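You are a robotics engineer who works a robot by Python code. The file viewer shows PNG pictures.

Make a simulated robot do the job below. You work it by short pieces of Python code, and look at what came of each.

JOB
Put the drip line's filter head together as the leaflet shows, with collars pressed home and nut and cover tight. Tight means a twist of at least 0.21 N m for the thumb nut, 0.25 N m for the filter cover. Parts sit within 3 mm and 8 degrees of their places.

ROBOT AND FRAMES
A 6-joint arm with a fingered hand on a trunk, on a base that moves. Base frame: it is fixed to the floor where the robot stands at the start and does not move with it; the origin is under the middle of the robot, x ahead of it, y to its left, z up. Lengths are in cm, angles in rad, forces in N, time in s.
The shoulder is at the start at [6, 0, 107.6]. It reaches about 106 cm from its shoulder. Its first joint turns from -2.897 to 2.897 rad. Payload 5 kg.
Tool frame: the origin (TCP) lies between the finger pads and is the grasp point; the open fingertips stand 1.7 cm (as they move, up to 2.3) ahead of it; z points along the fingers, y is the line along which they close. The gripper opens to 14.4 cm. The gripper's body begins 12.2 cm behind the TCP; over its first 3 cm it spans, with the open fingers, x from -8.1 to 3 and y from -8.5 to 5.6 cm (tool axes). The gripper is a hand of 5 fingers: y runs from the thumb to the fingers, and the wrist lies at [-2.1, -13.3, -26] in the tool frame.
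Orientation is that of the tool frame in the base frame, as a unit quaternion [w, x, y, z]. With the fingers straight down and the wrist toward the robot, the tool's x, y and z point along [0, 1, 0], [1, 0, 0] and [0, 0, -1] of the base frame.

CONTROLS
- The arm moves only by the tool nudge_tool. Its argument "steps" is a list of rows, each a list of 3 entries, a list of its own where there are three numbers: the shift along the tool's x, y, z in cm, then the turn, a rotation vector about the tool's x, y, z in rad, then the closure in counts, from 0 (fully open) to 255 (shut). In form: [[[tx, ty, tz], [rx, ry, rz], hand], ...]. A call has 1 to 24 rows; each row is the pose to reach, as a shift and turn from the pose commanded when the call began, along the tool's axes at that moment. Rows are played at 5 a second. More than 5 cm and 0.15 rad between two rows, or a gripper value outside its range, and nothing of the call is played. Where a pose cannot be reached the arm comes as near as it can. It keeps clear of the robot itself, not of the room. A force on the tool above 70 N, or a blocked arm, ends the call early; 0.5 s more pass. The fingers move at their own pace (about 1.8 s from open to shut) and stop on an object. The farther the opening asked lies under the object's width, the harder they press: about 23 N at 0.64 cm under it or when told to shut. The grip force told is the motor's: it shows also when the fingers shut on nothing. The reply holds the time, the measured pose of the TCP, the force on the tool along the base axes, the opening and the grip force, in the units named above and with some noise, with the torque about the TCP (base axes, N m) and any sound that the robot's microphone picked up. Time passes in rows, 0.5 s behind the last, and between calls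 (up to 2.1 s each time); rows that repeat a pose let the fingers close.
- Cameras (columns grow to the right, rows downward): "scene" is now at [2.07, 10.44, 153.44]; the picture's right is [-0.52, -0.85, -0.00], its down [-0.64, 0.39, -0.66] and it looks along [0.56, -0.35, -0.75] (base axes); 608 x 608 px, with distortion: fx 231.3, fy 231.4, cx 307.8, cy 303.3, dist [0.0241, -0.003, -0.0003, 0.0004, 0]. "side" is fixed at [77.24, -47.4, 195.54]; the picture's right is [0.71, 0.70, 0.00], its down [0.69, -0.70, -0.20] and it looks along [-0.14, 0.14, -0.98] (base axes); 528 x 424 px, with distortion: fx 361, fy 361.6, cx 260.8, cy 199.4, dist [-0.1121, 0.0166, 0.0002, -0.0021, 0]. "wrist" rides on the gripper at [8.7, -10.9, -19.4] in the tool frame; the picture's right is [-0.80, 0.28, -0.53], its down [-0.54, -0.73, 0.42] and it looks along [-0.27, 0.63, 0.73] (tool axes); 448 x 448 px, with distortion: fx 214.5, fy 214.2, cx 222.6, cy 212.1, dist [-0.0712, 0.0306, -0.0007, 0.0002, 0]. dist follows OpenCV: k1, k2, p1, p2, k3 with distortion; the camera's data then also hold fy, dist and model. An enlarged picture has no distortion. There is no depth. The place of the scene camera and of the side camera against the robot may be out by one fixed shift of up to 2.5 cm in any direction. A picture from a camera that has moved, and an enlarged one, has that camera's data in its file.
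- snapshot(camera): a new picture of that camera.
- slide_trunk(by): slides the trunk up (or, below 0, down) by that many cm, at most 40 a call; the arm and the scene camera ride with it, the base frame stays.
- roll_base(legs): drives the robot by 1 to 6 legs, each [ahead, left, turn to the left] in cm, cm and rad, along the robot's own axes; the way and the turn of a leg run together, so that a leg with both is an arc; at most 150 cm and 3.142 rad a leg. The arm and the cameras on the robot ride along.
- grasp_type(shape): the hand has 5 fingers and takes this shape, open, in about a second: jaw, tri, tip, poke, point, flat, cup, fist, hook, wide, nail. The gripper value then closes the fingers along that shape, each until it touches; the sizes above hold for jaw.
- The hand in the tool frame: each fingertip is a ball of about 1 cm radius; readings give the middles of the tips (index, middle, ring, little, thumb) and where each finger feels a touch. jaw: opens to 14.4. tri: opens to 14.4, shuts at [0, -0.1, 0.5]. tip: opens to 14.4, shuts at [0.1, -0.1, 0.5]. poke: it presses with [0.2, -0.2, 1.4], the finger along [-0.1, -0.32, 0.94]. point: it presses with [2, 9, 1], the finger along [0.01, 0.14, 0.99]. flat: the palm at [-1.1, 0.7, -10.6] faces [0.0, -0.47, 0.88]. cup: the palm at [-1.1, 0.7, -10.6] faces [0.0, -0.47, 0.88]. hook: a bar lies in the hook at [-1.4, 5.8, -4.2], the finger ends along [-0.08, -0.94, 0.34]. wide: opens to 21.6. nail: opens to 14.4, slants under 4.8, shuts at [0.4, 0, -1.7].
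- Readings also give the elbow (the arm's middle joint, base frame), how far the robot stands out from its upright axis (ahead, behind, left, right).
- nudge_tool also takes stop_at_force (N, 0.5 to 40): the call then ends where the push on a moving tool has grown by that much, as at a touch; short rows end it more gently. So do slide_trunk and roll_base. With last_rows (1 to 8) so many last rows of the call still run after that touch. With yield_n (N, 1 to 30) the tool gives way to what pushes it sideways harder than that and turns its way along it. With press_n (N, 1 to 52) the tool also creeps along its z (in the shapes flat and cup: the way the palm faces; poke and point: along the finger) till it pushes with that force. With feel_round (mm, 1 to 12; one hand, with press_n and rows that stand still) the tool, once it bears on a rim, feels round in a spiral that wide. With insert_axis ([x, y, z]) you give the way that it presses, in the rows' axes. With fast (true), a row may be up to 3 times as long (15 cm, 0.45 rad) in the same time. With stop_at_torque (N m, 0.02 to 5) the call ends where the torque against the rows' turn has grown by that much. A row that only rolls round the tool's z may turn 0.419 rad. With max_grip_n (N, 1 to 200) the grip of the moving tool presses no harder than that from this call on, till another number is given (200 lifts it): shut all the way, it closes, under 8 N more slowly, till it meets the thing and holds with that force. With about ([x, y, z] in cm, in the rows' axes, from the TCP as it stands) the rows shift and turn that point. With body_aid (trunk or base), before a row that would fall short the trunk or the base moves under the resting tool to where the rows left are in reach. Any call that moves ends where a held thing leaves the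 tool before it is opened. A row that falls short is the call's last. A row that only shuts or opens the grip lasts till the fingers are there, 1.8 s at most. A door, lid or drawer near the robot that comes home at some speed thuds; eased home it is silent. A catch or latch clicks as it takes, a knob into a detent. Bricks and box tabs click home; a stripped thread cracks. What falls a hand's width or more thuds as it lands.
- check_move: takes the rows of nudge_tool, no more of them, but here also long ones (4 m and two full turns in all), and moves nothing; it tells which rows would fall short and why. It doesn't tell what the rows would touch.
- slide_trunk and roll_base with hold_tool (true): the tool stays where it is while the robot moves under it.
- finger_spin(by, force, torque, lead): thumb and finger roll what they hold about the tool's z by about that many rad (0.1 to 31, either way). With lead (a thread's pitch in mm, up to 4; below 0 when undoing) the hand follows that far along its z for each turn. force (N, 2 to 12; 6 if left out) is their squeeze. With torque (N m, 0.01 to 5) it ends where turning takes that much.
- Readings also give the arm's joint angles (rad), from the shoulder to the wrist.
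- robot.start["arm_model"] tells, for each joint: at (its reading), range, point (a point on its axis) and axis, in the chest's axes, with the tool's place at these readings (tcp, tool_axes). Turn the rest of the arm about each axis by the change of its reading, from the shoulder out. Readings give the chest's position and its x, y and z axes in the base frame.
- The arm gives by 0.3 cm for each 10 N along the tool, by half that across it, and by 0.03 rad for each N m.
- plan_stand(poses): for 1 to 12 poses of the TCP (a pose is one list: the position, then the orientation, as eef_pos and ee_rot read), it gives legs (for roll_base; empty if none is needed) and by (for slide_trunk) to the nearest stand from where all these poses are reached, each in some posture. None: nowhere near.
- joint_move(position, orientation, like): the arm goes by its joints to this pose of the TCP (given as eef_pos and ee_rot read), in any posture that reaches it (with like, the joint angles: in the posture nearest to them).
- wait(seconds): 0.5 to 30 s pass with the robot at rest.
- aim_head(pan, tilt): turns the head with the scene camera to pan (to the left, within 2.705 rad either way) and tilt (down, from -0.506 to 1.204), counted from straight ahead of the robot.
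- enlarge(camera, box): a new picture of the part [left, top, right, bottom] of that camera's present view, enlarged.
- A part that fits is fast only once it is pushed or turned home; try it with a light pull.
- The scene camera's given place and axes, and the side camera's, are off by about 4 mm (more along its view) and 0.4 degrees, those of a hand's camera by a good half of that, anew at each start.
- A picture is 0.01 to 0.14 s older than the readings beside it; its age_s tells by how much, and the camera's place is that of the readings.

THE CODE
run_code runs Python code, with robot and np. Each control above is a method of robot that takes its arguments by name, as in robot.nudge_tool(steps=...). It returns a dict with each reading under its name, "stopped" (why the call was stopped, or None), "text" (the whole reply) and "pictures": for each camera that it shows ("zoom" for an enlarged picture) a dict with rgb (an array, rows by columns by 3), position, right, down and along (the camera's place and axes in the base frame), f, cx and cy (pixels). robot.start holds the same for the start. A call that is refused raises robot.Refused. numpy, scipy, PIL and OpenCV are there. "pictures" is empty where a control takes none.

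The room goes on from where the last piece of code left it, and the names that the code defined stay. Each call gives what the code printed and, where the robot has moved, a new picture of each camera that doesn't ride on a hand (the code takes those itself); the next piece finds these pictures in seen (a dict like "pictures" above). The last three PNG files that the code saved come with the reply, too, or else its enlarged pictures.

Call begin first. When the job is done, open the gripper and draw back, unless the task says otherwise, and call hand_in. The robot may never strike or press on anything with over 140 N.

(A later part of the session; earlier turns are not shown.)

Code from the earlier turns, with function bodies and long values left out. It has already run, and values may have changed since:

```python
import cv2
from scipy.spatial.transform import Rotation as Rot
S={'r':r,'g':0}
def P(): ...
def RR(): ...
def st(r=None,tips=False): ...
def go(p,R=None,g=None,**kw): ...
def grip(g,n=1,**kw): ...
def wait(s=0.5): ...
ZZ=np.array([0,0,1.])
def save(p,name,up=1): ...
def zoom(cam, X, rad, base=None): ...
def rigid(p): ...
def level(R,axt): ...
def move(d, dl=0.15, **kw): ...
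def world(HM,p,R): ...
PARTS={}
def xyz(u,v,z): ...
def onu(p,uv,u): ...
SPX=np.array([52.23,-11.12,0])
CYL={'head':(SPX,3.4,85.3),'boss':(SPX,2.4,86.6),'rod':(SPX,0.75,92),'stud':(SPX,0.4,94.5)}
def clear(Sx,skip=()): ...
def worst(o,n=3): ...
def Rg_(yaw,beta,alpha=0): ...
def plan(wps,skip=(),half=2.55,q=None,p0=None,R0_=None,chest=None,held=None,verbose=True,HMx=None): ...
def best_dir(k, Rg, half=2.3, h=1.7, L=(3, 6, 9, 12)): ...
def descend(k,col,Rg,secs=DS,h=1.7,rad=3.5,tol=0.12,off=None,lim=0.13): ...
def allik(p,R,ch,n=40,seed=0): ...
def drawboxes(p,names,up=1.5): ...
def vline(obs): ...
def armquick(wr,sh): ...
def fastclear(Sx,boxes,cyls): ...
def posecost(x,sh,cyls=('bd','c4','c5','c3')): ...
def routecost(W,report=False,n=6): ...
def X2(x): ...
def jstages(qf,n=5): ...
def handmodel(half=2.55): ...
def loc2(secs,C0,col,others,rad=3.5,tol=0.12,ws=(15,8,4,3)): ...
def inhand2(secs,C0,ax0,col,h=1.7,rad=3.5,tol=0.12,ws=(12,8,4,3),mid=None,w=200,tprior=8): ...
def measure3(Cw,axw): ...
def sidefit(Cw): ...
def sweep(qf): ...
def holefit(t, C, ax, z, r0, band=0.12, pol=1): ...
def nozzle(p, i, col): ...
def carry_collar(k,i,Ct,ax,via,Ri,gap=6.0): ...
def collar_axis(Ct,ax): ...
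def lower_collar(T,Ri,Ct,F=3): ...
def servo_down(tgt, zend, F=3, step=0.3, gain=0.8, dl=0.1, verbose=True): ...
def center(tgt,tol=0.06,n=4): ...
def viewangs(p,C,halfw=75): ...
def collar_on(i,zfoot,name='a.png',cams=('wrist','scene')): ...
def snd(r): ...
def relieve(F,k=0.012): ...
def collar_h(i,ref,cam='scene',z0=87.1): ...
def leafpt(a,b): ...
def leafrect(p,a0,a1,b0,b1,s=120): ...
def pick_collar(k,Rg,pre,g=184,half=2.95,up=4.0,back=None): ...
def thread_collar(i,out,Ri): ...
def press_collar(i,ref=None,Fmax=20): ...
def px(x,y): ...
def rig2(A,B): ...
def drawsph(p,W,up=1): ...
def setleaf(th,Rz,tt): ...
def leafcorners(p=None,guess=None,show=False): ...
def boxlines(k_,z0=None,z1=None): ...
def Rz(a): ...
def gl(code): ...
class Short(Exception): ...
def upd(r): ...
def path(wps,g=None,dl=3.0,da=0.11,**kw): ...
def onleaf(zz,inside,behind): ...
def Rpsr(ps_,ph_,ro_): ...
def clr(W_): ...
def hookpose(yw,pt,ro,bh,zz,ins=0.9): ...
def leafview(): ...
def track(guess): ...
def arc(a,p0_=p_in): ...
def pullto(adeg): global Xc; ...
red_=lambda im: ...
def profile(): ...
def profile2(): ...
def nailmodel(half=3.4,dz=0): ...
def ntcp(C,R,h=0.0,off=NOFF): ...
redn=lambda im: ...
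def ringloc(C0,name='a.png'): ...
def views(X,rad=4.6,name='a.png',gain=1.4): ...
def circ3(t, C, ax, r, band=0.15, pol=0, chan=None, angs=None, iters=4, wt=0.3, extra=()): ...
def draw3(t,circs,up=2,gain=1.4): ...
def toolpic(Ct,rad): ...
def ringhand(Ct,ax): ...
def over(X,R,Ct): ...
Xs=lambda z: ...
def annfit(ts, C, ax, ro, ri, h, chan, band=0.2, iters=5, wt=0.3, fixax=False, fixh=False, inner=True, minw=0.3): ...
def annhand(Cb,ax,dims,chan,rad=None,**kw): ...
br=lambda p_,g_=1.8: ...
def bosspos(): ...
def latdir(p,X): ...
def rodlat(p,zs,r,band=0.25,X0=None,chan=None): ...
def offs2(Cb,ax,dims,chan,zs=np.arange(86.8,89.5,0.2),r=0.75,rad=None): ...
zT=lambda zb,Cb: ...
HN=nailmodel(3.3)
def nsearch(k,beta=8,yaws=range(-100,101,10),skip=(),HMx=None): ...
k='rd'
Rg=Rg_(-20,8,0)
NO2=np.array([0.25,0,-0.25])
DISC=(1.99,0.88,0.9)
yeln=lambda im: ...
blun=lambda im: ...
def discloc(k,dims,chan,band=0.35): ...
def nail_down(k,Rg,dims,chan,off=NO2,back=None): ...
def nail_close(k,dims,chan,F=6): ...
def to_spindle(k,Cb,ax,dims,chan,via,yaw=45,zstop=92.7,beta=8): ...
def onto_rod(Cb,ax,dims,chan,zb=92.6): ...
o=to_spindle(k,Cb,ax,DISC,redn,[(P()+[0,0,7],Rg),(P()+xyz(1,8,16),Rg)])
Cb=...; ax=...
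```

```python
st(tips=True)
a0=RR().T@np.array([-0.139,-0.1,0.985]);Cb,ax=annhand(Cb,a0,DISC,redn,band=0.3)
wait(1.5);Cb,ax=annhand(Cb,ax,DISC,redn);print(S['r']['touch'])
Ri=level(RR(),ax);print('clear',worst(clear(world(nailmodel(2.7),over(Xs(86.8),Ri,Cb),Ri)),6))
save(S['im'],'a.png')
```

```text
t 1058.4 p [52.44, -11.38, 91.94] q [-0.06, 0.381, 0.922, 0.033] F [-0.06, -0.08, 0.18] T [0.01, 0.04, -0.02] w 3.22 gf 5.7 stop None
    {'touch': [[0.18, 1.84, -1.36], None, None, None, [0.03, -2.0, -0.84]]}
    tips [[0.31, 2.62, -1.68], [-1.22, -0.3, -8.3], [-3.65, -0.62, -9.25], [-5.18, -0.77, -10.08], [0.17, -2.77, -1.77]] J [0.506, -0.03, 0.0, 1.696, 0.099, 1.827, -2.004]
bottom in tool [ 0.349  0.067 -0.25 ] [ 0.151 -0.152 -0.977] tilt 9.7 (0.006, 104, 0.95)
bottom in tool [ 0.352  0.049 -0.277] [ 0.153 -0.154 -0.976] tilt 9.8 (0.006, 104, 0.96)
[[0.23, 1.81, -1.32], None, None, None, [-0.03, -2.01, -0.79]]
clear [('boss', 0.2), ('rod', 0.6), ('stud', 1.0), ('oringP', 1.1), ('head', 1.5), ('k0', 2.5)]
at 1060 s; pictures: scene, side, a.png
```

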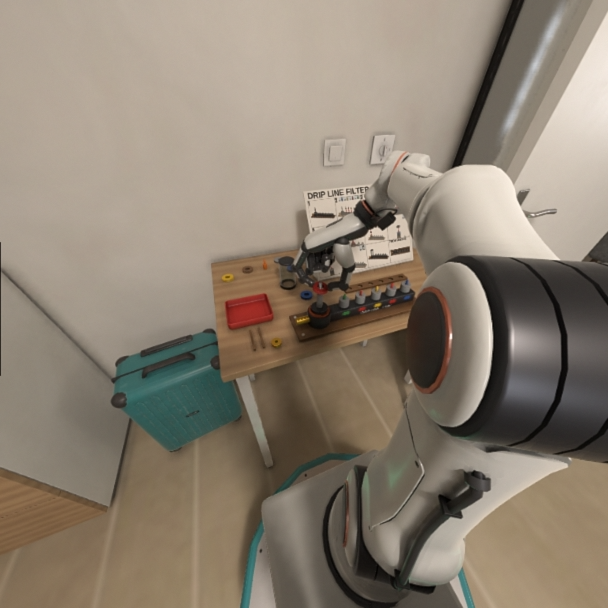

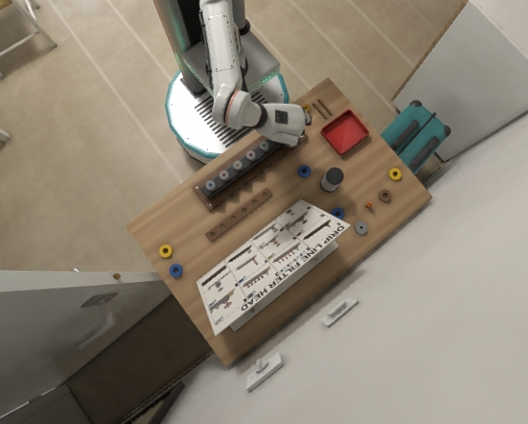

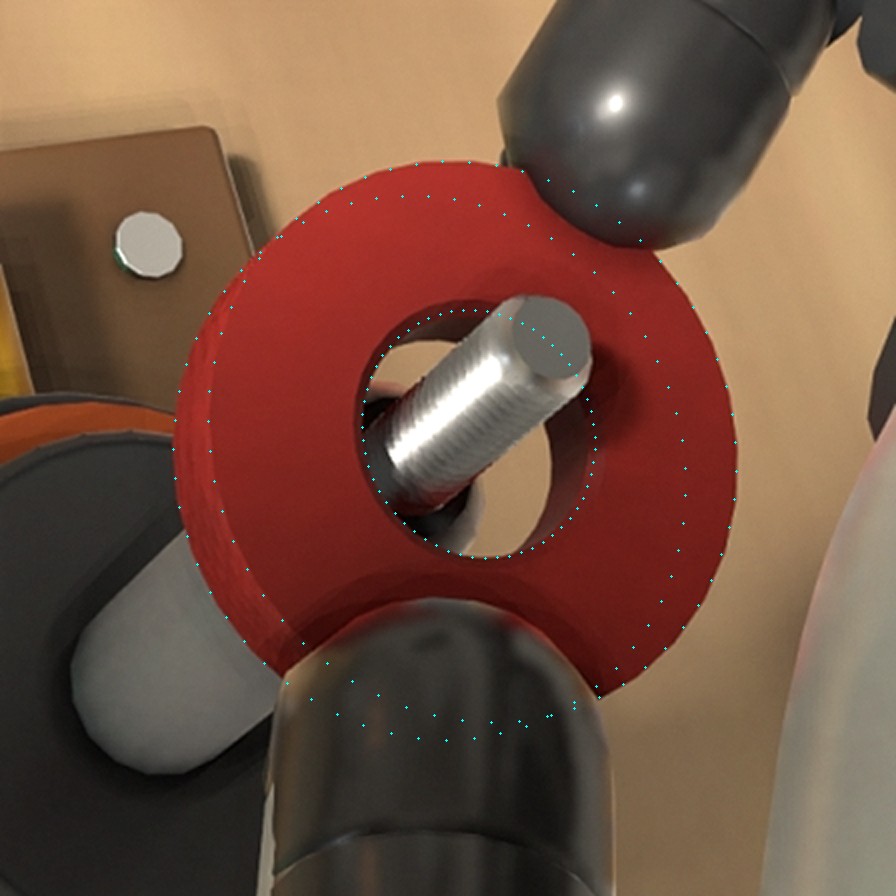

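```python
def turn_about(Ct,Rn,Xt=None,da=0.03):
    X0=P()+RR()@Ct;Xt=X0 if Xt is None else Xt;R0_=RR();rv=Rot.from_matrix(R0_.T@Rn).as_rotvec();n=max(1,int(np.ceil(np.linalg.norm(rv)/da)))
    wp=[]
    for i in range(1,n+1):
        R_=R0_@Rot.from_rotvec(rv*i/n).as_matrix();wp.append((X0+(Xt-X0)*i/n-R_@Ct,R_))
    return path(wp,dl=1,da=0.2)
turn_about(Cb,Ri,Xs(92.6));wait(.5);Cb,ax=annhand(Cb,ax,DISC,redn)
A_,b_=offs2(Cb,ax,DISC,redn,zs=np.arange(86.9,88.6,0.15),r=0.79,rad=5.0);d=np.linalg.solve(A_,b_);print('offset',d,'by the hand',(P()+RR()@Cb-SPX)[:2])
if np.linalg.norm(d)<0.35:
    tgt=np.r_[P()[:2]-d,0];print(center(tgt,tol=0.05))
    s_=servo_down(tgt,zT(90.6,Cb),F=2.5,step=0.35);wait(.5);st()
views(P()+RR()@Cb,4.5)
```

```text
bottom in tool [ 0.361  0.091 -0.224] [ 0.149 -0.123 -0.981] tilt 1.4 (0.01, 102, 0.95)
  wrist lateral -0.013 dir [-0.18  0.98] rod 0.130 hw 0.800 sd 0.009 tilt [0.02  0.008] (0.01, 104, 0.87)
  scene lateral -0.009 dir [0.52 0.86] rod 0.005 hw 0.800 sd 0.006 tilt [0.018 0.04 ] (0.015, 100, 0.8)
offset [ 0.004 -0.013] by the hand [0.024 0.11 ]
[ 0.004 -0.013]
   z 92.07 xy [-0.06 -0.15] F [0.5, 0.0, -0.6] 
   z 91.65 xy [0.03 0.06] F [0.5, -0.4, -1.2] 
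   z 91.46 xy [ 0.   -0.06] F [0.0, -0.4, 0.4] 
   z 91.07 xy [ 0.  -0.1] F [-1.0, 0.7, -0.4] 
   z 90.71 xy [-0.08  0.07] F [-0.5, -1.9, 1.2] 
   z 90.31 xy [-0.04  0.03] F [0.5, -2.1, 0.3] 
t 1069.8 p [52.35, -11.29, 90.31] q [-0.1, 0.385, 0.917, -0.038] F [-0.38, -1.43, -0.45] T [0.0, 0.02, 0.0] w 3.19 gf 6.0 stop None
    {'touch': [[0.31, 1.8, -1.39], None, None, None, [-0.02, -2.02, -0.82]]}
at 1070 s; pictures: scene, side, a.png
```

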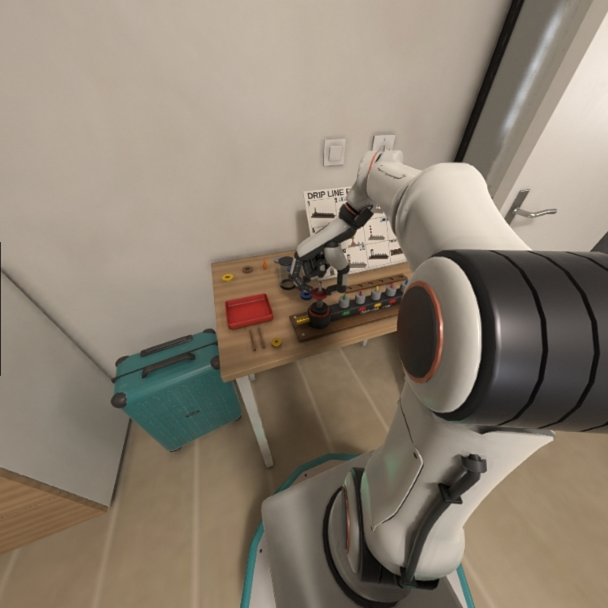

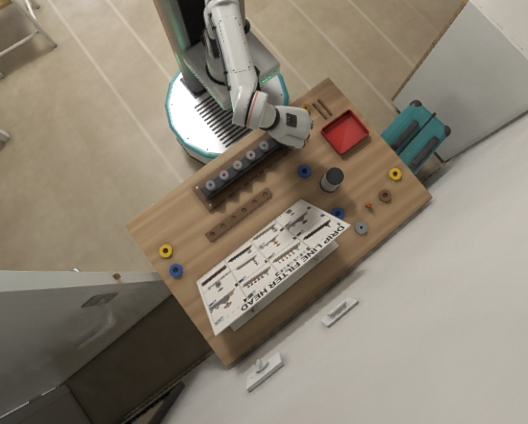

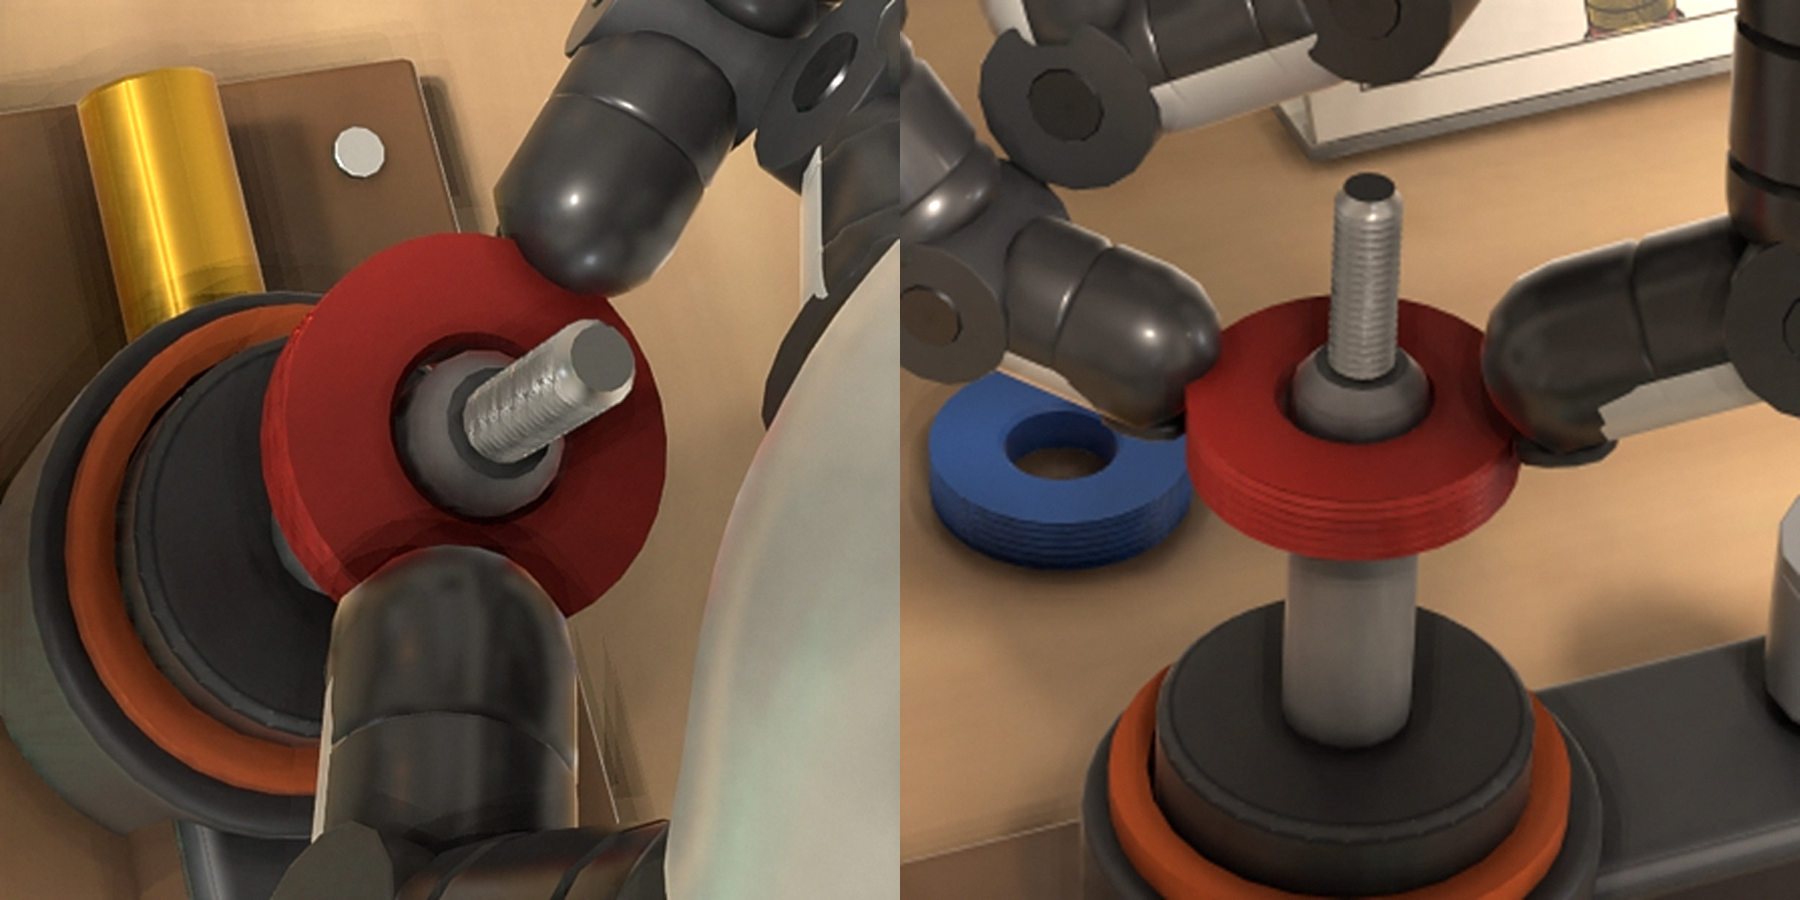

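```python
def slide_down(tgt,zend,F=3.5,step=0.6):
    tgt=np.array(tgt,float)
    for it in range(25):
        Fm=np.array(wait(.5)['mean force']);f=Fm[:2]
        if np.linalg.norm(f)>0.9: tgt[:2]=P()[:2]+np.clip(f*0.035,-0.1,0.1)
        dz=max(zend-P()[2],-step)
        if dz>-0.06: return None
        e=(tgt[:2]-P()[:2])*0.8;r=move([e[0],e[1],dz],dl=0.15,stop_at_force=F)
        if r['stopped']:
            Fm=np.array(wait(.5)['mean force']);print('   stop at z %.2f'%P()[2],Fm)
            if Fm[2]>1.8: return 'touch'
def release_disc(g=180,up=(3.0,)):
    grip(g,3,max_grip_n=6);wait(.5);st()
    r=move([0,0,3],dl=0.4,stop_at_force=3)
    if r['stopped']: print(r['stopped']);return False
    move([0,0,max(97.0-P()[2],1)],dl=1.0);wait(.5);return True
def stackview(n,top=None):
    pb=zoom('scene',Xs(89),5);pw=rigid(zoom('wrist',Xs(89),5));cs=[(Xs(86.45+0.9*i),ZZ,1.99) for i in range(n+1)]
    save(np.hstack([cv2.resize(draw3(p_,cs,gain=1.5),(900,900)) for p_ in (pw,pb)]),'a.png')
print(slide_down(tgt,zT(86.9,Cb)));print('bottom',(P()+RR()@Cb)[2]);release_disc();stackview(1)
```

```text
None
bottom 86.95078399361
t 1083.8 p [52.33, -11.34, 86.69] q [-0.1, 0.385, 0.917, -0.038] F [0.25, 0.2, 0.37] T [-0.01, -0.03, 0.0] w 4.12 gf 0.1 stop None
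at 1088 s; pictures: scene, side, a.png
```

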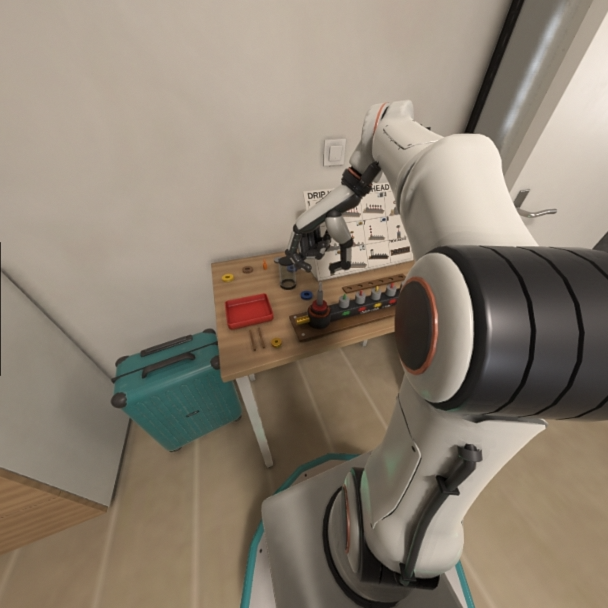

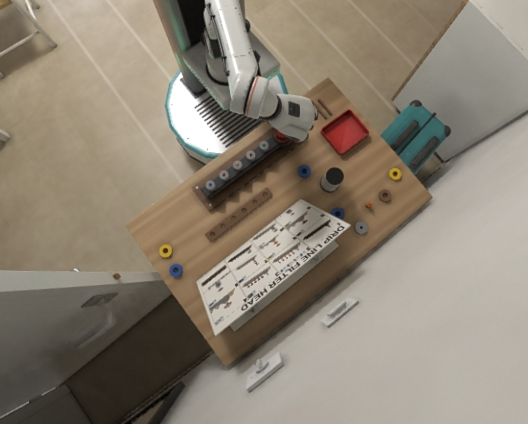

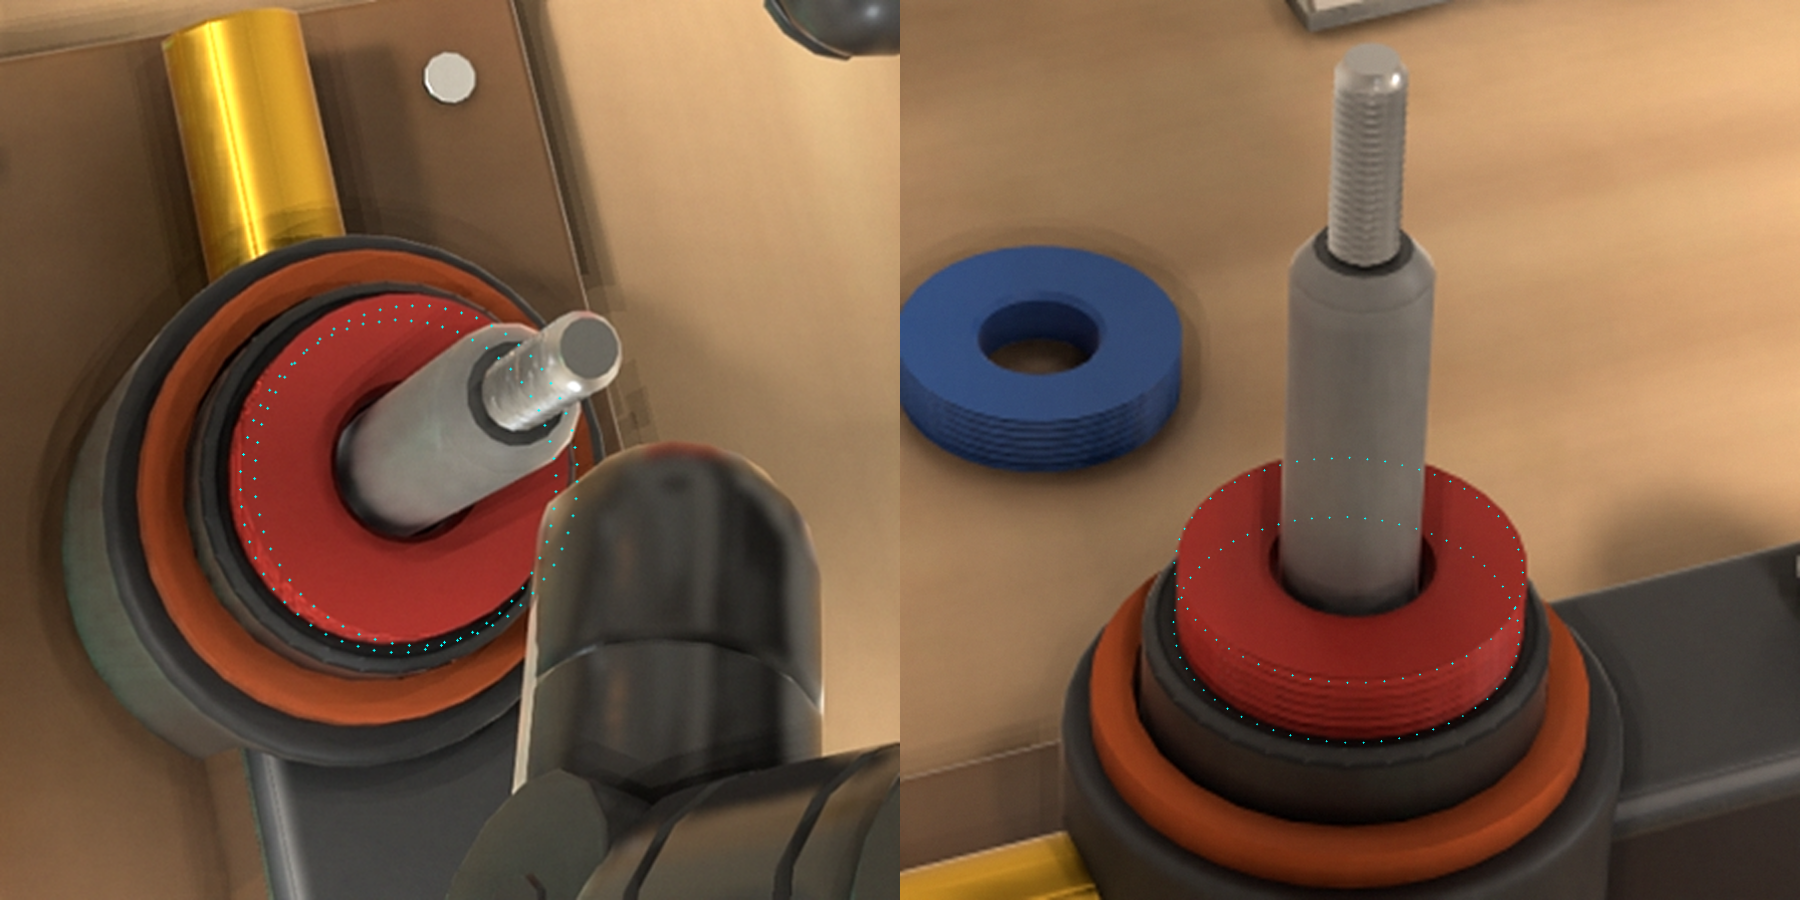

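```python
def setstack(n): CYL['stack']=(SPX,2.05,86.45+0.9*n)
setstack(1);NO2=np.array([0.38,0,-0.52])
def fetch(k,Rg,pre,dims,chan,g=176,up=(0,0,4),HMx=None):
    tg=ntcp(PARTS[k],Rg,0,NO2);wp=pre+[(tg+up,Rg)]
    HMx=HN if HMx is None else HMx
    if not plan(wp+[(tg+[0,0,0.01],Rg)],HMx=HMx[HMx[:,2]<9],skip=(k,),verbose=False):
        ok_=plan(wp+[(tg+[0,0,0.6],Rg)],HMx=HMx,skip=(k,))
        if not ok_: print('NOT RUN');return None
    print('min clearance',round(S['plan_c'],1));path(wp,g=g,dl=2.2);wait(.5)
    if nail_down(k,Rg,dims,chan,off=NO2): return nail_close(k,dims,chan)
    print('nail_down failed');st(tips=True)
k='y2';Rg=Rg_(-75,8,0);tg=ntcp(PARTS[k],Rg,0,NO2)
got=fetch(k,Rg,[(P()+[0,0,2],RR()),(xyz(58,-30,100),Rg_(-15,8,0)),(tg+xyz(0,5,14),Rg)],DISC,yeln)
```

```text
0 ok  err 0.0 step 0.06 J6 2.07 marg 0.79 hand [('stud', 5.4), ('rod', 7.5), ('stack', 11.8)] arm [('table', 24.6), ('stud', 26.2)] [ 0.41  0.03  1.42 -0.18  2.07 -1.91]
1 ok  err 0.0 step 0.07 J6 1.53 marg 0.83 hand [('stud', 5.2), ('rod', 7.4), ('d0n', 11.5)] arm [('table', 24.6), ('stud', 26.7)] [ 0.84  0.14  1.3   0.07  1.53 -1.15]
2 ok  err 0.0 step 0.10 J6 1.11 marg 1.11 hand [('latch', 7.3), ('door', 8.3), ('d4n', 10.1)] arm [('door', 21.2), ('table', 23.5)] [ 0.86  0.38  1.14 -0.41  1.13  0.1 ]
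3 ok  err 0.0 step 0.04 J6 0.89 marg 1.13 hand [('door', 3.3), ('table', 4.0), ('b3', 5.0)] arm [('door', 16.6), ('latch', 17.4)] [ 0.91  0.5   1.22 -0.31  0.89  0.12]
4 ok  err 0.0 step 0.05 J6 0.80 marg 1.22 hand [('table', 0.6), ('door', 3.3), ('b3', 3.4)] arm [('d4n', 14.9), ('k4', 15.5)] [ 0.91  0.51  1.29 -0.29  0.8   0.16]
min clearance 0.6
loc [ 51.916 -63.392  80.02 ] (0.01, 70, 1.0)
loc [ 51.969 -63.414  80.02 ] (0.01, 73, 0.96)
down: z-tg 0.06 [0.11, 0.28, 1.18] [[0.39, 2.8, -0.51], None, None, None, [-0.35, -2.46, -0.62]] [ 0.025 -0.106]
t 1106.6 p [51.68, -63.67, 79.47] q [-0.008, 0.989, 0.131, 0.068] F [0.05, -0.41, 0.56] T [-0.01, -0.01, -0.02] w 3.3 gf 5.8 stop None
    {'touch': [[0.24, 1.91, -1.46], None, None, None, [0.3, -2.03, -1.53]]}
    tips [[0.35, 2.59, -1.62], [-1.25, -0.39, -8.35], [-3.63, -0.75, -9.28], [-5.24, -0.82, -9.99], [0.28, -2.97, -1.86]] J [0.908, 0.515, 0.0, 1.293, -0.295, 0.787, 0.164]
bottom in tool [ 0.598 -0.139 -0.677] [ 0.125 -0.008 -0.992] tilt 0.9 (0.006, 64, 0.94)
t 1108.8 p [51.68, -63.49, 80.48] q [-0.008, 0.989, 0.131, 0.068] F [0.02, 0.08, 0.1] T [0.01, -0.02, -0.01] w 3.29 gf 5.5 stop None
    {'touch': [[0.3, 1.9, -1.5], None, None, None, [0.3, -1.99, -1.42]]}
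bottom in tool [ 0.598 -0.185 -0.674] [ 0.143  0.006 -0.99 ] tilt 0.4 (0.005, 64, 0.98)
at 1109 s; pictures: scene, side, a.png
```

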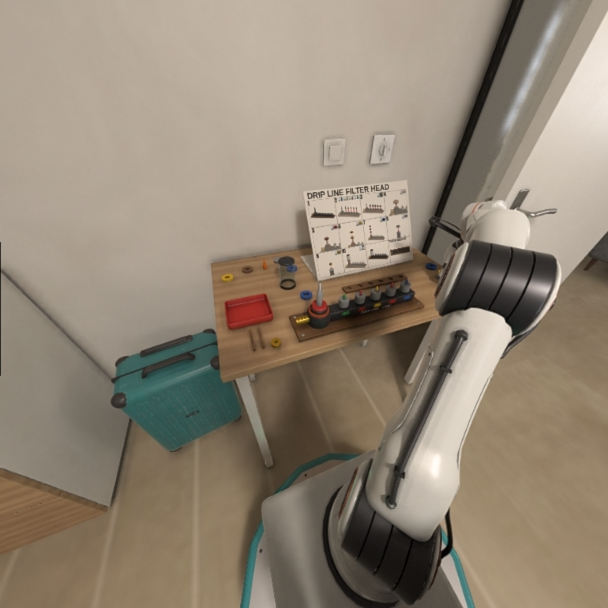

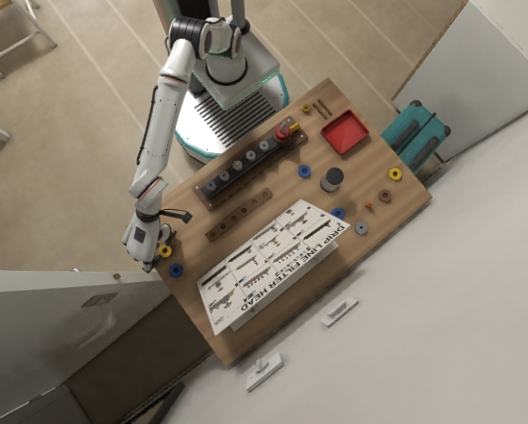

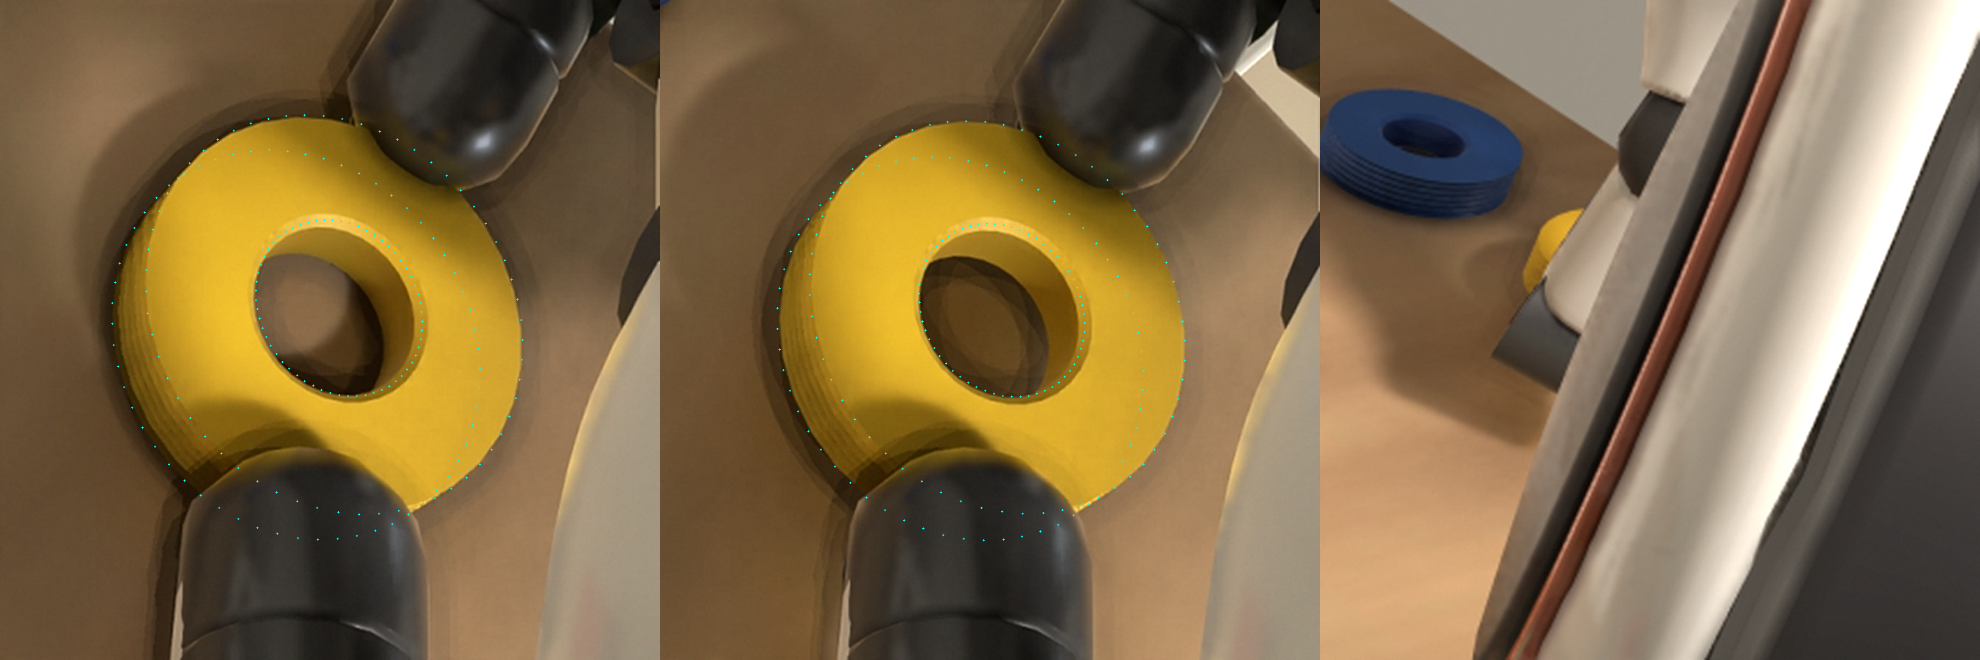

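```python
def to_spindle(k,Cb,ax,dims,chan,via,yaw=45,beta=8,zs=(98.5,95.6),dl=1.4):
    CYL.pop(k,None);Ri=level(Rg_(yaw,beta,0),ax);HH=np.vstack([nailmodel(2.7),[np.r_[Cb+ax*0.45,0.5]]])
    wp=via+[(over(Xs(z),Ri,Cb),Ri) for z in zs]
    if not plan(wp,HMx=HH,skip=('table','stud'),verbose=False): plan(wp,HMx=HH,skip=('table','stud'));print('NOT RUN');return None
    r=path(wp,dl=dl,da=0.06);wait(1);st()
    if r['stopped']: return None
    return Cb,ax
def remeasure(Cb,ax,dims,chan):
    tch=S['r'].get('touch')
    best=None
    for a0 in (ax,):
        C1,a1=annhand(Cb,a0,dims,chan,band=0.4,iters=7)
    return C1,a1,(S['e'][1]>=50 and S['e'][2]>=0.7)
def thread_disc(Cb,ax,dims,chan,n,gap=0.4):
    # n discs lie on the spindle already
    Cb,ax,ok=remeasure(Cb,ax,dims,chan)
    if not ok: save(S['im'],'a.png');print('CHECK');return Cb,ax,False
    turn_about(Cb,level(RR(),ax),Xs(95.1));t_=over(Xs(92.7),RR(),Cb);center(t_,tol=0.1)
    s_=servo_down(t_,t_[2],F=2.5,step=0.8,dl=0.2,verbose=False);wait(.5)
    Cb,ax,ok=remeasure(Cb,ax,dims,chan)
    if s_ or not ok: save(S['im'],'a.png');print('CHECK',s_);return Cb,ax,False
    if (RR()@ax)[2]<0.9993: turn_about(Cb,level(RR(),ax),Xs(92.7));wait(.5);Cb,ax,ok=remeasure(Cb,ax,dims,chan)
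    d=(P()+RR()@Cb-SPX)[:2]-WOFF;print('offset by the hand',d);tgt=np.r_[P()[:2]-d,0];center(tgt,tol=0.06)
    zend=86.45+0.9*n+gap
    r=slide_down(tgt,zT(zend,Cb),step=0.45);zb=(P()+RR()@Cb)[2];print('slide',r,'bottom',round(zb,2),'want',zend)
    if zb>zend+0.25: views(P()+RR()@Cb,4.5);return Cb,ax,False
    return Cb,ax,True
WOFF=np.array([0.0,0.08])
Cb,ax=annhand(*got,DISC,yeln)
o=to_spindle(k,Cb,ax,DISC,yeln,[(P()+xyz(0,1,5),Rg),(P()+xyz(2,10,12),Rg),(xyz(60,-28,98),Rg_(-15,8,0))])
if o:
    Cb,ax,ok=thread_disc(Cb,ax,DISC,yeln,1)
    if ok: release_disc();stackview(2);setstack(2)
```

```text
bottom in tool [ 0.586 -0.153 -0.636] [ 0.146  0.008 -0.989] tilt 0.6 (0.009, 109, 0.94)
t 1121.9 p [52.75, -11.35, 94.95] q [-0.064, 0.382, 0.921, 0.032] F [-0.16, -0.14, 0.05] T [0.0, -0.02, 0.01] w 3.05 gf 4.3 stop None
    {'touch': [[0.28, 1.67, -1.42], None, None, None, [0.12, -2.07, -0.64]]}
bottom in tool [ 0.481 -0.013 -0.193] [ 0.188 -0.178 -0.966] tilt 11.2 (0.009, 115, 0.97)
bottom in tool [ 0.573 -0.04  -0.278] [ 0.143 -0.166 -0.976] tilt 2.8 (0.006, 106, 0.89)
bottom in tool [ 0.542 -0.001 -0.212] [ 0.156 -0.164 -0.974] tilt 0.8 (0.01, 108, 0.93)
offset by the hand [-0.05   0.014]
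slide None bottom 87.73 want 87.75000000000001
t 1150.7 p [52.45, -11.36, 87.44] q [-0.1, 0.39, 0.914, -0.05] F [-0.14, 0.01, 0.18] T [0.0, 0.02, -0.01] w 4.2 gf 0.0 stop None
at 1155 s; pictures: scene, side, a.png
```

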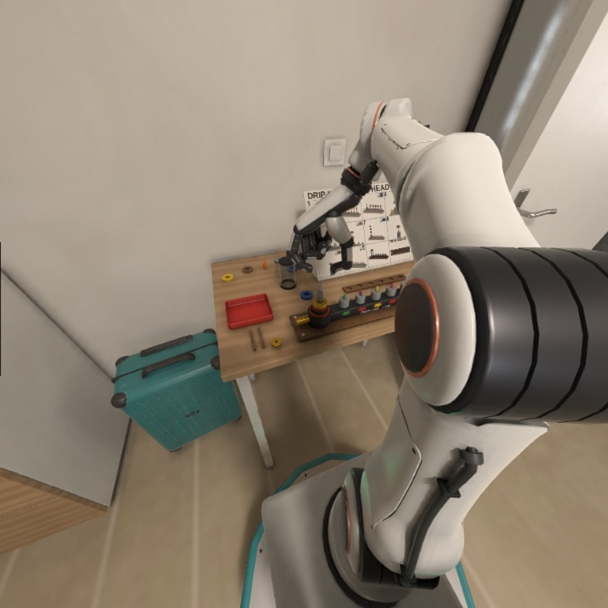

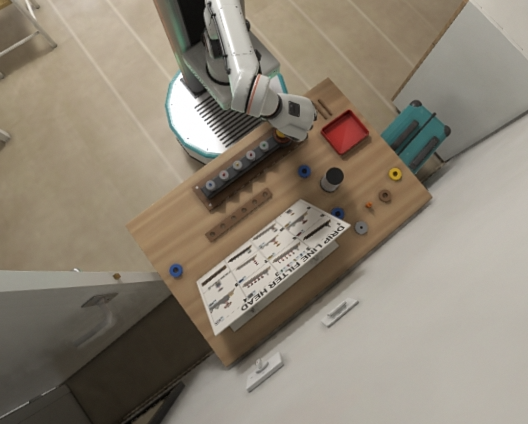

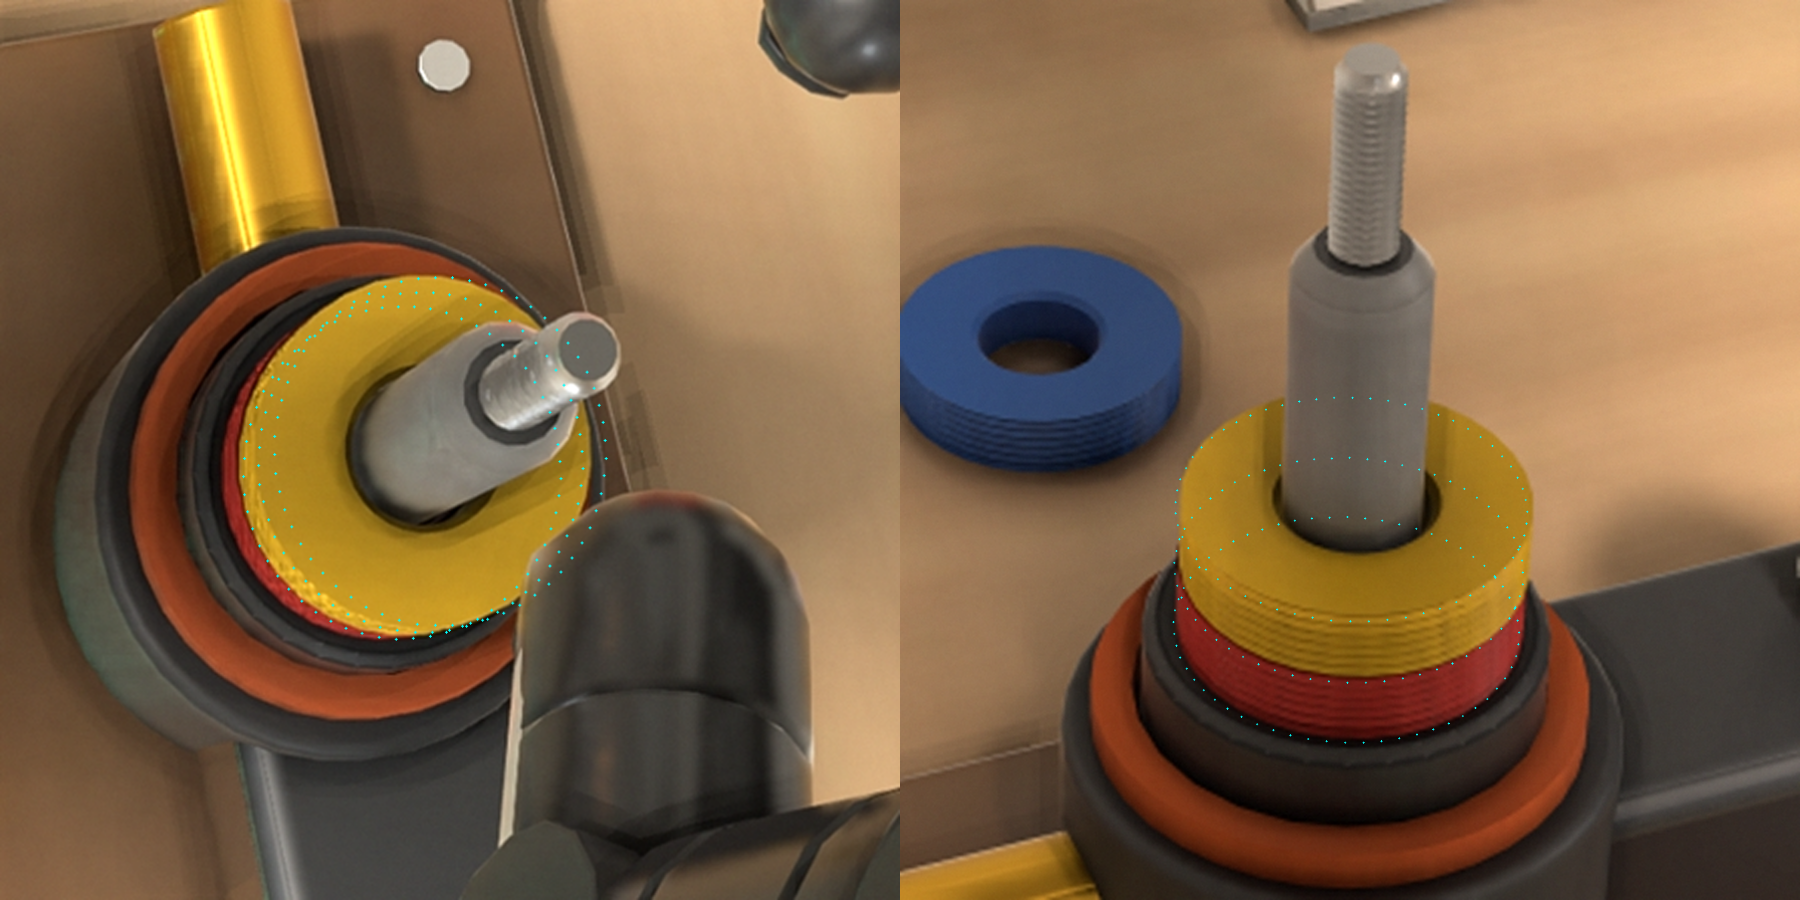

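```python
k='y1';Rg=Rg_(35,8,0);tg=ntcp(PARTS[k],Rg,0,NO2)
got=fetch(k,Rg,[(P()+[0,0,1.5],RR()),(xyz(70,10,98),Rg),(tg+xyz(-2,0,10),Rg)],DISC,yeln)
```

```text
0 ok  err 0.0 step 0.05 J6 2.05 marg 0.81 hand [('stud', 4.7), ('rod', 6.8), ('stack', 10.2)] arm [('table', 24.6), ('stud', 26.0)] [ 0.41  0.02  1.44 -0.19  2.05 -1.89]
1 ok  err 0.0 step 0.06 J6 1.60 marg 0.85 hand [('stud', 4.9), ('rod', 7.4), ('stack', 10.6)] arm [('stud', 21.1), ('table', 23.2)] [ 0.11  0.26  1.2   0.09  1.6  -1.32]
2 ok  err 0.0 step 0.09 J6 1.51 marg 0.66 hand [('wall', 7.3), ('cover', 9.2), ('table', 10.0)] arm [('stud', 10.3), ('rod', 12.0)] [-0.03  0.74  0.69  0.07  1.54 -1.15]
3 ok  err 0.0 step 0.03 J6 1.42 marg 0.68 hand [('table', 4.0), ('wall', 5.3), ('brown', 6.0)] arm [('stud', 8.0), ('rod', 9.7)] [-0.03  0.79  0.76  0.13  1.42 -1.16]
4 ok  err 0.0 step 0.06 J6 1.32 marg 0.78 hand [('table', 0.6), ('brown', 3.6), ('wall', 5.3)] arm [('stud', 7.9), ('rod', 9.5)] [-0.03  0.78  0.86  0.19  1.32 -1.18]
min clearance 0.6
loc [87.405  6.911 80.02 ] (0.025, 70, 0.81)
loc [87.398  7.114 80.02 ] (0.023, 73, 0.7)
down: z-tg 0.01 [0.36, 0.01, 1.3] [None, None, None, None, [-0.38, -2.47, -0.6]] [ 0.104 -0.194]
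t 1170.3 p [87.69, 6.66, 79.45] q [-0.059, 0.46, 0.886, 0.032] F [-0.22, -0.12, 0.8] T [0.0, -0.02, 0.02] w 3.38 gf 6.3 stop None
    {'touch': [[0.21, 1.84, -1.4], None, None, None, [0.32, -1.98, -1.49]]}
    tips [[0.24, 2.71, -1.62], [-1.16, -0.44, -8.29], [-3.61, -0.68, -9.37], [-5.24, -0.81, -9.97], [0.27, -2.88, -1.77]] J [-0.033, 0.778, 0.0, 0.869, 0.195, 1.3, -1.185]
bottom in tool [ 0.566 -0.149 -0.736] [ 0.143 -0.003 -0.99 ] tilt 0.6 (0.004, 66, 0.95)
t 1172.6 p [87.67, 6.66, 80.54] q [-0.059, 0.46, 0.886, 0.032] F [0.14, 0.02, -0.17] T [-0.01, -0.04, 0.02] w 3.37 gf 6.3 stop None
    {'touch': [[0.17, 1.94, -1.52], None, None, None, [0.19, -2.02, -1.5]]}
bottom in tool [ 0.558 -0.156 -0.734] [ 0.148 -0.013 -0.989] tilt 1.2 (0.004, 65, 0.95)
at 1173 s; pictures: scene, side, a.png
```

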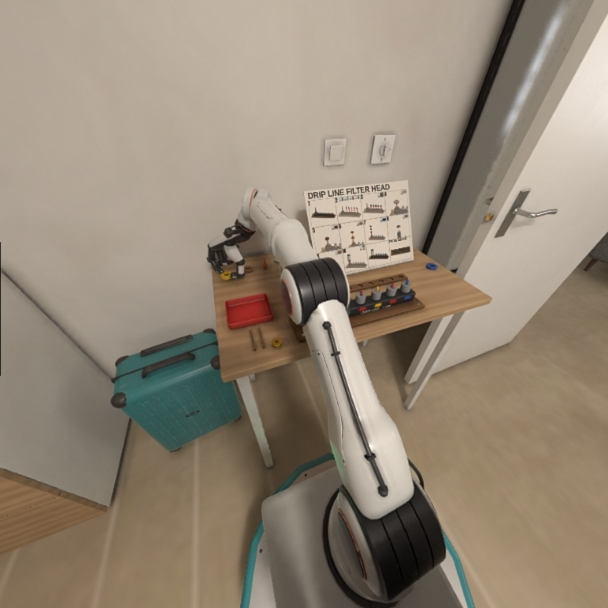

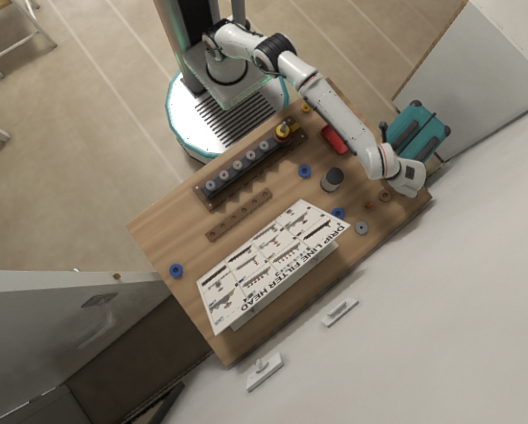

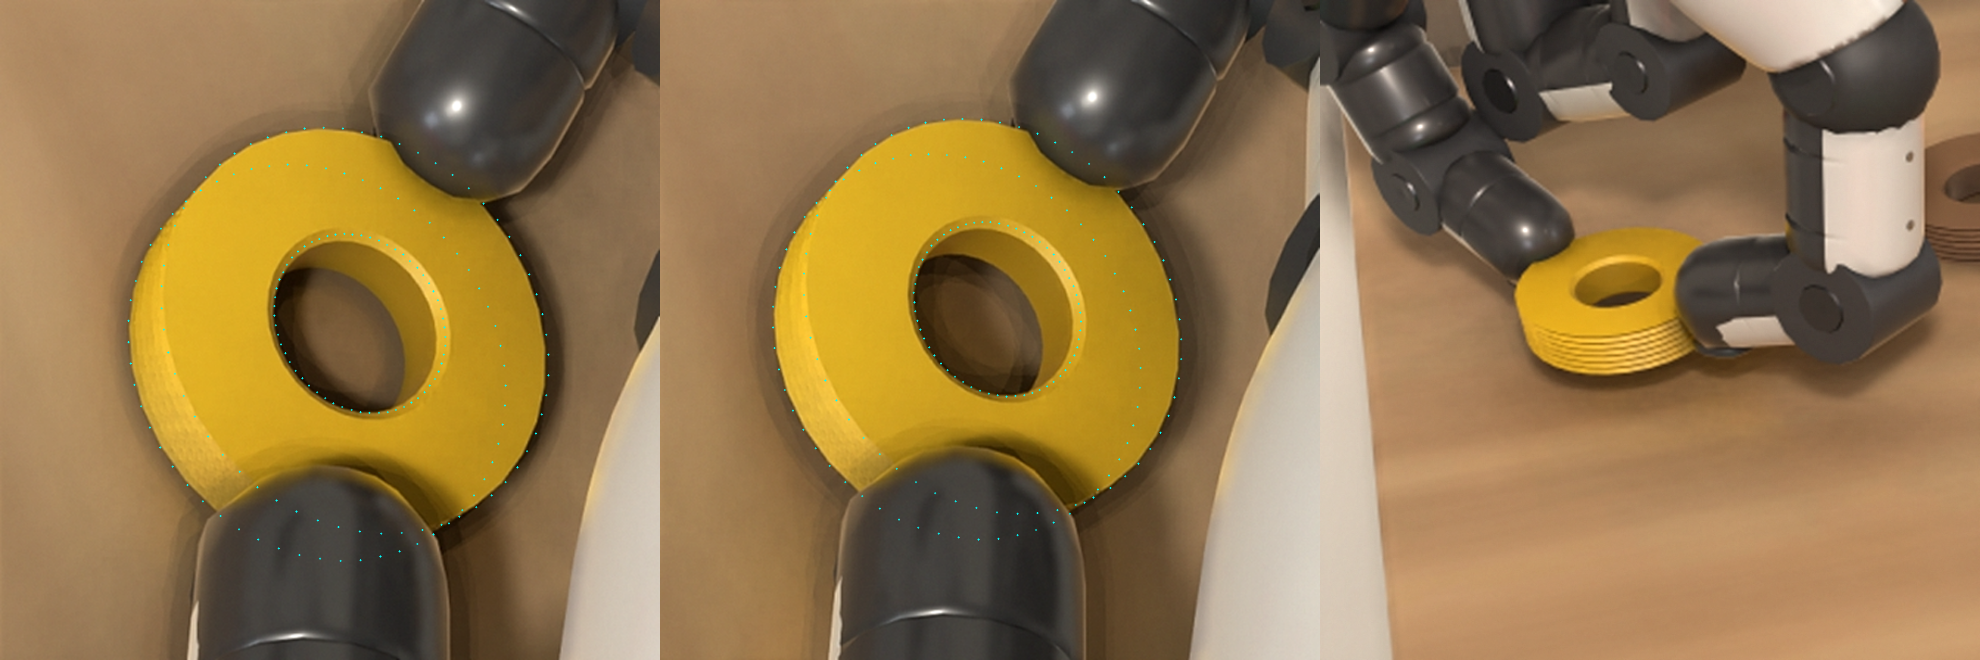

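```python
Cb,ax=annhand(*got,DISC,yeln);CYL.pop(k,None)
wp=[(P()+[0,0,2.5],Rg),(over(xyz(78,15,84.5),Rg,Cb),Rg)]
if plan(wp,HMx=nailmodel(2.7),skip=('table',)): path(wp,dl=1.0);wait(.5);st();Cb,ax,ok=remeasure(Cb,ax,DISC,yeln)
o=to_spindle(k,Cb,ax,DISC,yeln,[(over(xyz(70,15,89),Rg,Cb),Rg),(over(xyz(62,8,96.5),Rg,Cb),Rg)],zs=(97.0,95.6),dl=1.2)
if o:
    Cb,ax,ok=thread_disc(Cb,ax,DISC,yeln,2)
    if ok: release_disc();stackview(3);setstack(3)
```

```text
bottom in tool [ 0.561 -0.165 -0.747] [ 0.158  0.004 -0.987] tilt 1.4 (0.006, 111, 0.93)
0 ok  err 0.0 step 0.05 J6 1.37 marg 0.72 hand [('table', 2.4), ('brown', 5.0), ('wall', 5.1)] arm [('stud', 7.8), ('rod', 9.5)] [-0.03  0.79  0.76  0.14  1.41 -1.17]
1 ok  err 0.0 step 0.12 J6 1.27 marg 0.84 hand [('table', 3.8), ('tray', 4.4), ('brown', 5.7)] arm [('stud', 9.7), ('leaflet', 11.3)] [ 0.02  0.49  1.22  0.24  1.27 -1.26]
t 1175.9 p [79.71, 4.55, 83.66] q [-0.063, 0.465, 0.883, 0.032] F [-0.27, 0.07, 0.02] T [-0.03, 0.02, 0.01] w 3.37 gf 5.7 stop None
    {'touch': [[0.12, 1.87, -1.47], None, None, None, [0.18, -1.97, -1.61]]}
bottom in tool [ 0.48  -0.037 -0.536] [ 0.151 -0.034 -0.988] tilt 1.9 (0.006, 111, 0.97)
t 1184.5 p [52.64, -11.46, 95.03] q [-0.077, 0.378, 0.922, 0.015] F [-0.04, -0.03, -0.15] T [0.02, 0.01, -0.01] w 3.1 gf 5.5 stop None
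    {'touch': [[0.35, 1.81, -1.55], None, None, None, [-0.04, -1.96, -0.76]]}
bottom in tool [ 0.482  0.033 -0.221] [ 0.166 -0.164 -0.972] tilt 7.7 (0.009, 114, 0.96)
bottom in tool [ 0.521 -0.017 -0.318] [ 0.139 -0.167 -0.976] tilt 1.4 (0.01, 100, 0.89)
offset by the hand [0.017 0.009]
slide None bottom 88.55 want 88.65
t 1210.5 p [52.49, -11.51, 88.23] q [-0.108, 0.383, 0.916, -0.045] F [-0.07, 0.02, 0.06] T [-0.01, 0.04, 0.01] w 4.15 gf 0.1 stop None
at 1215 s; pictures: scene, side, a.png
```

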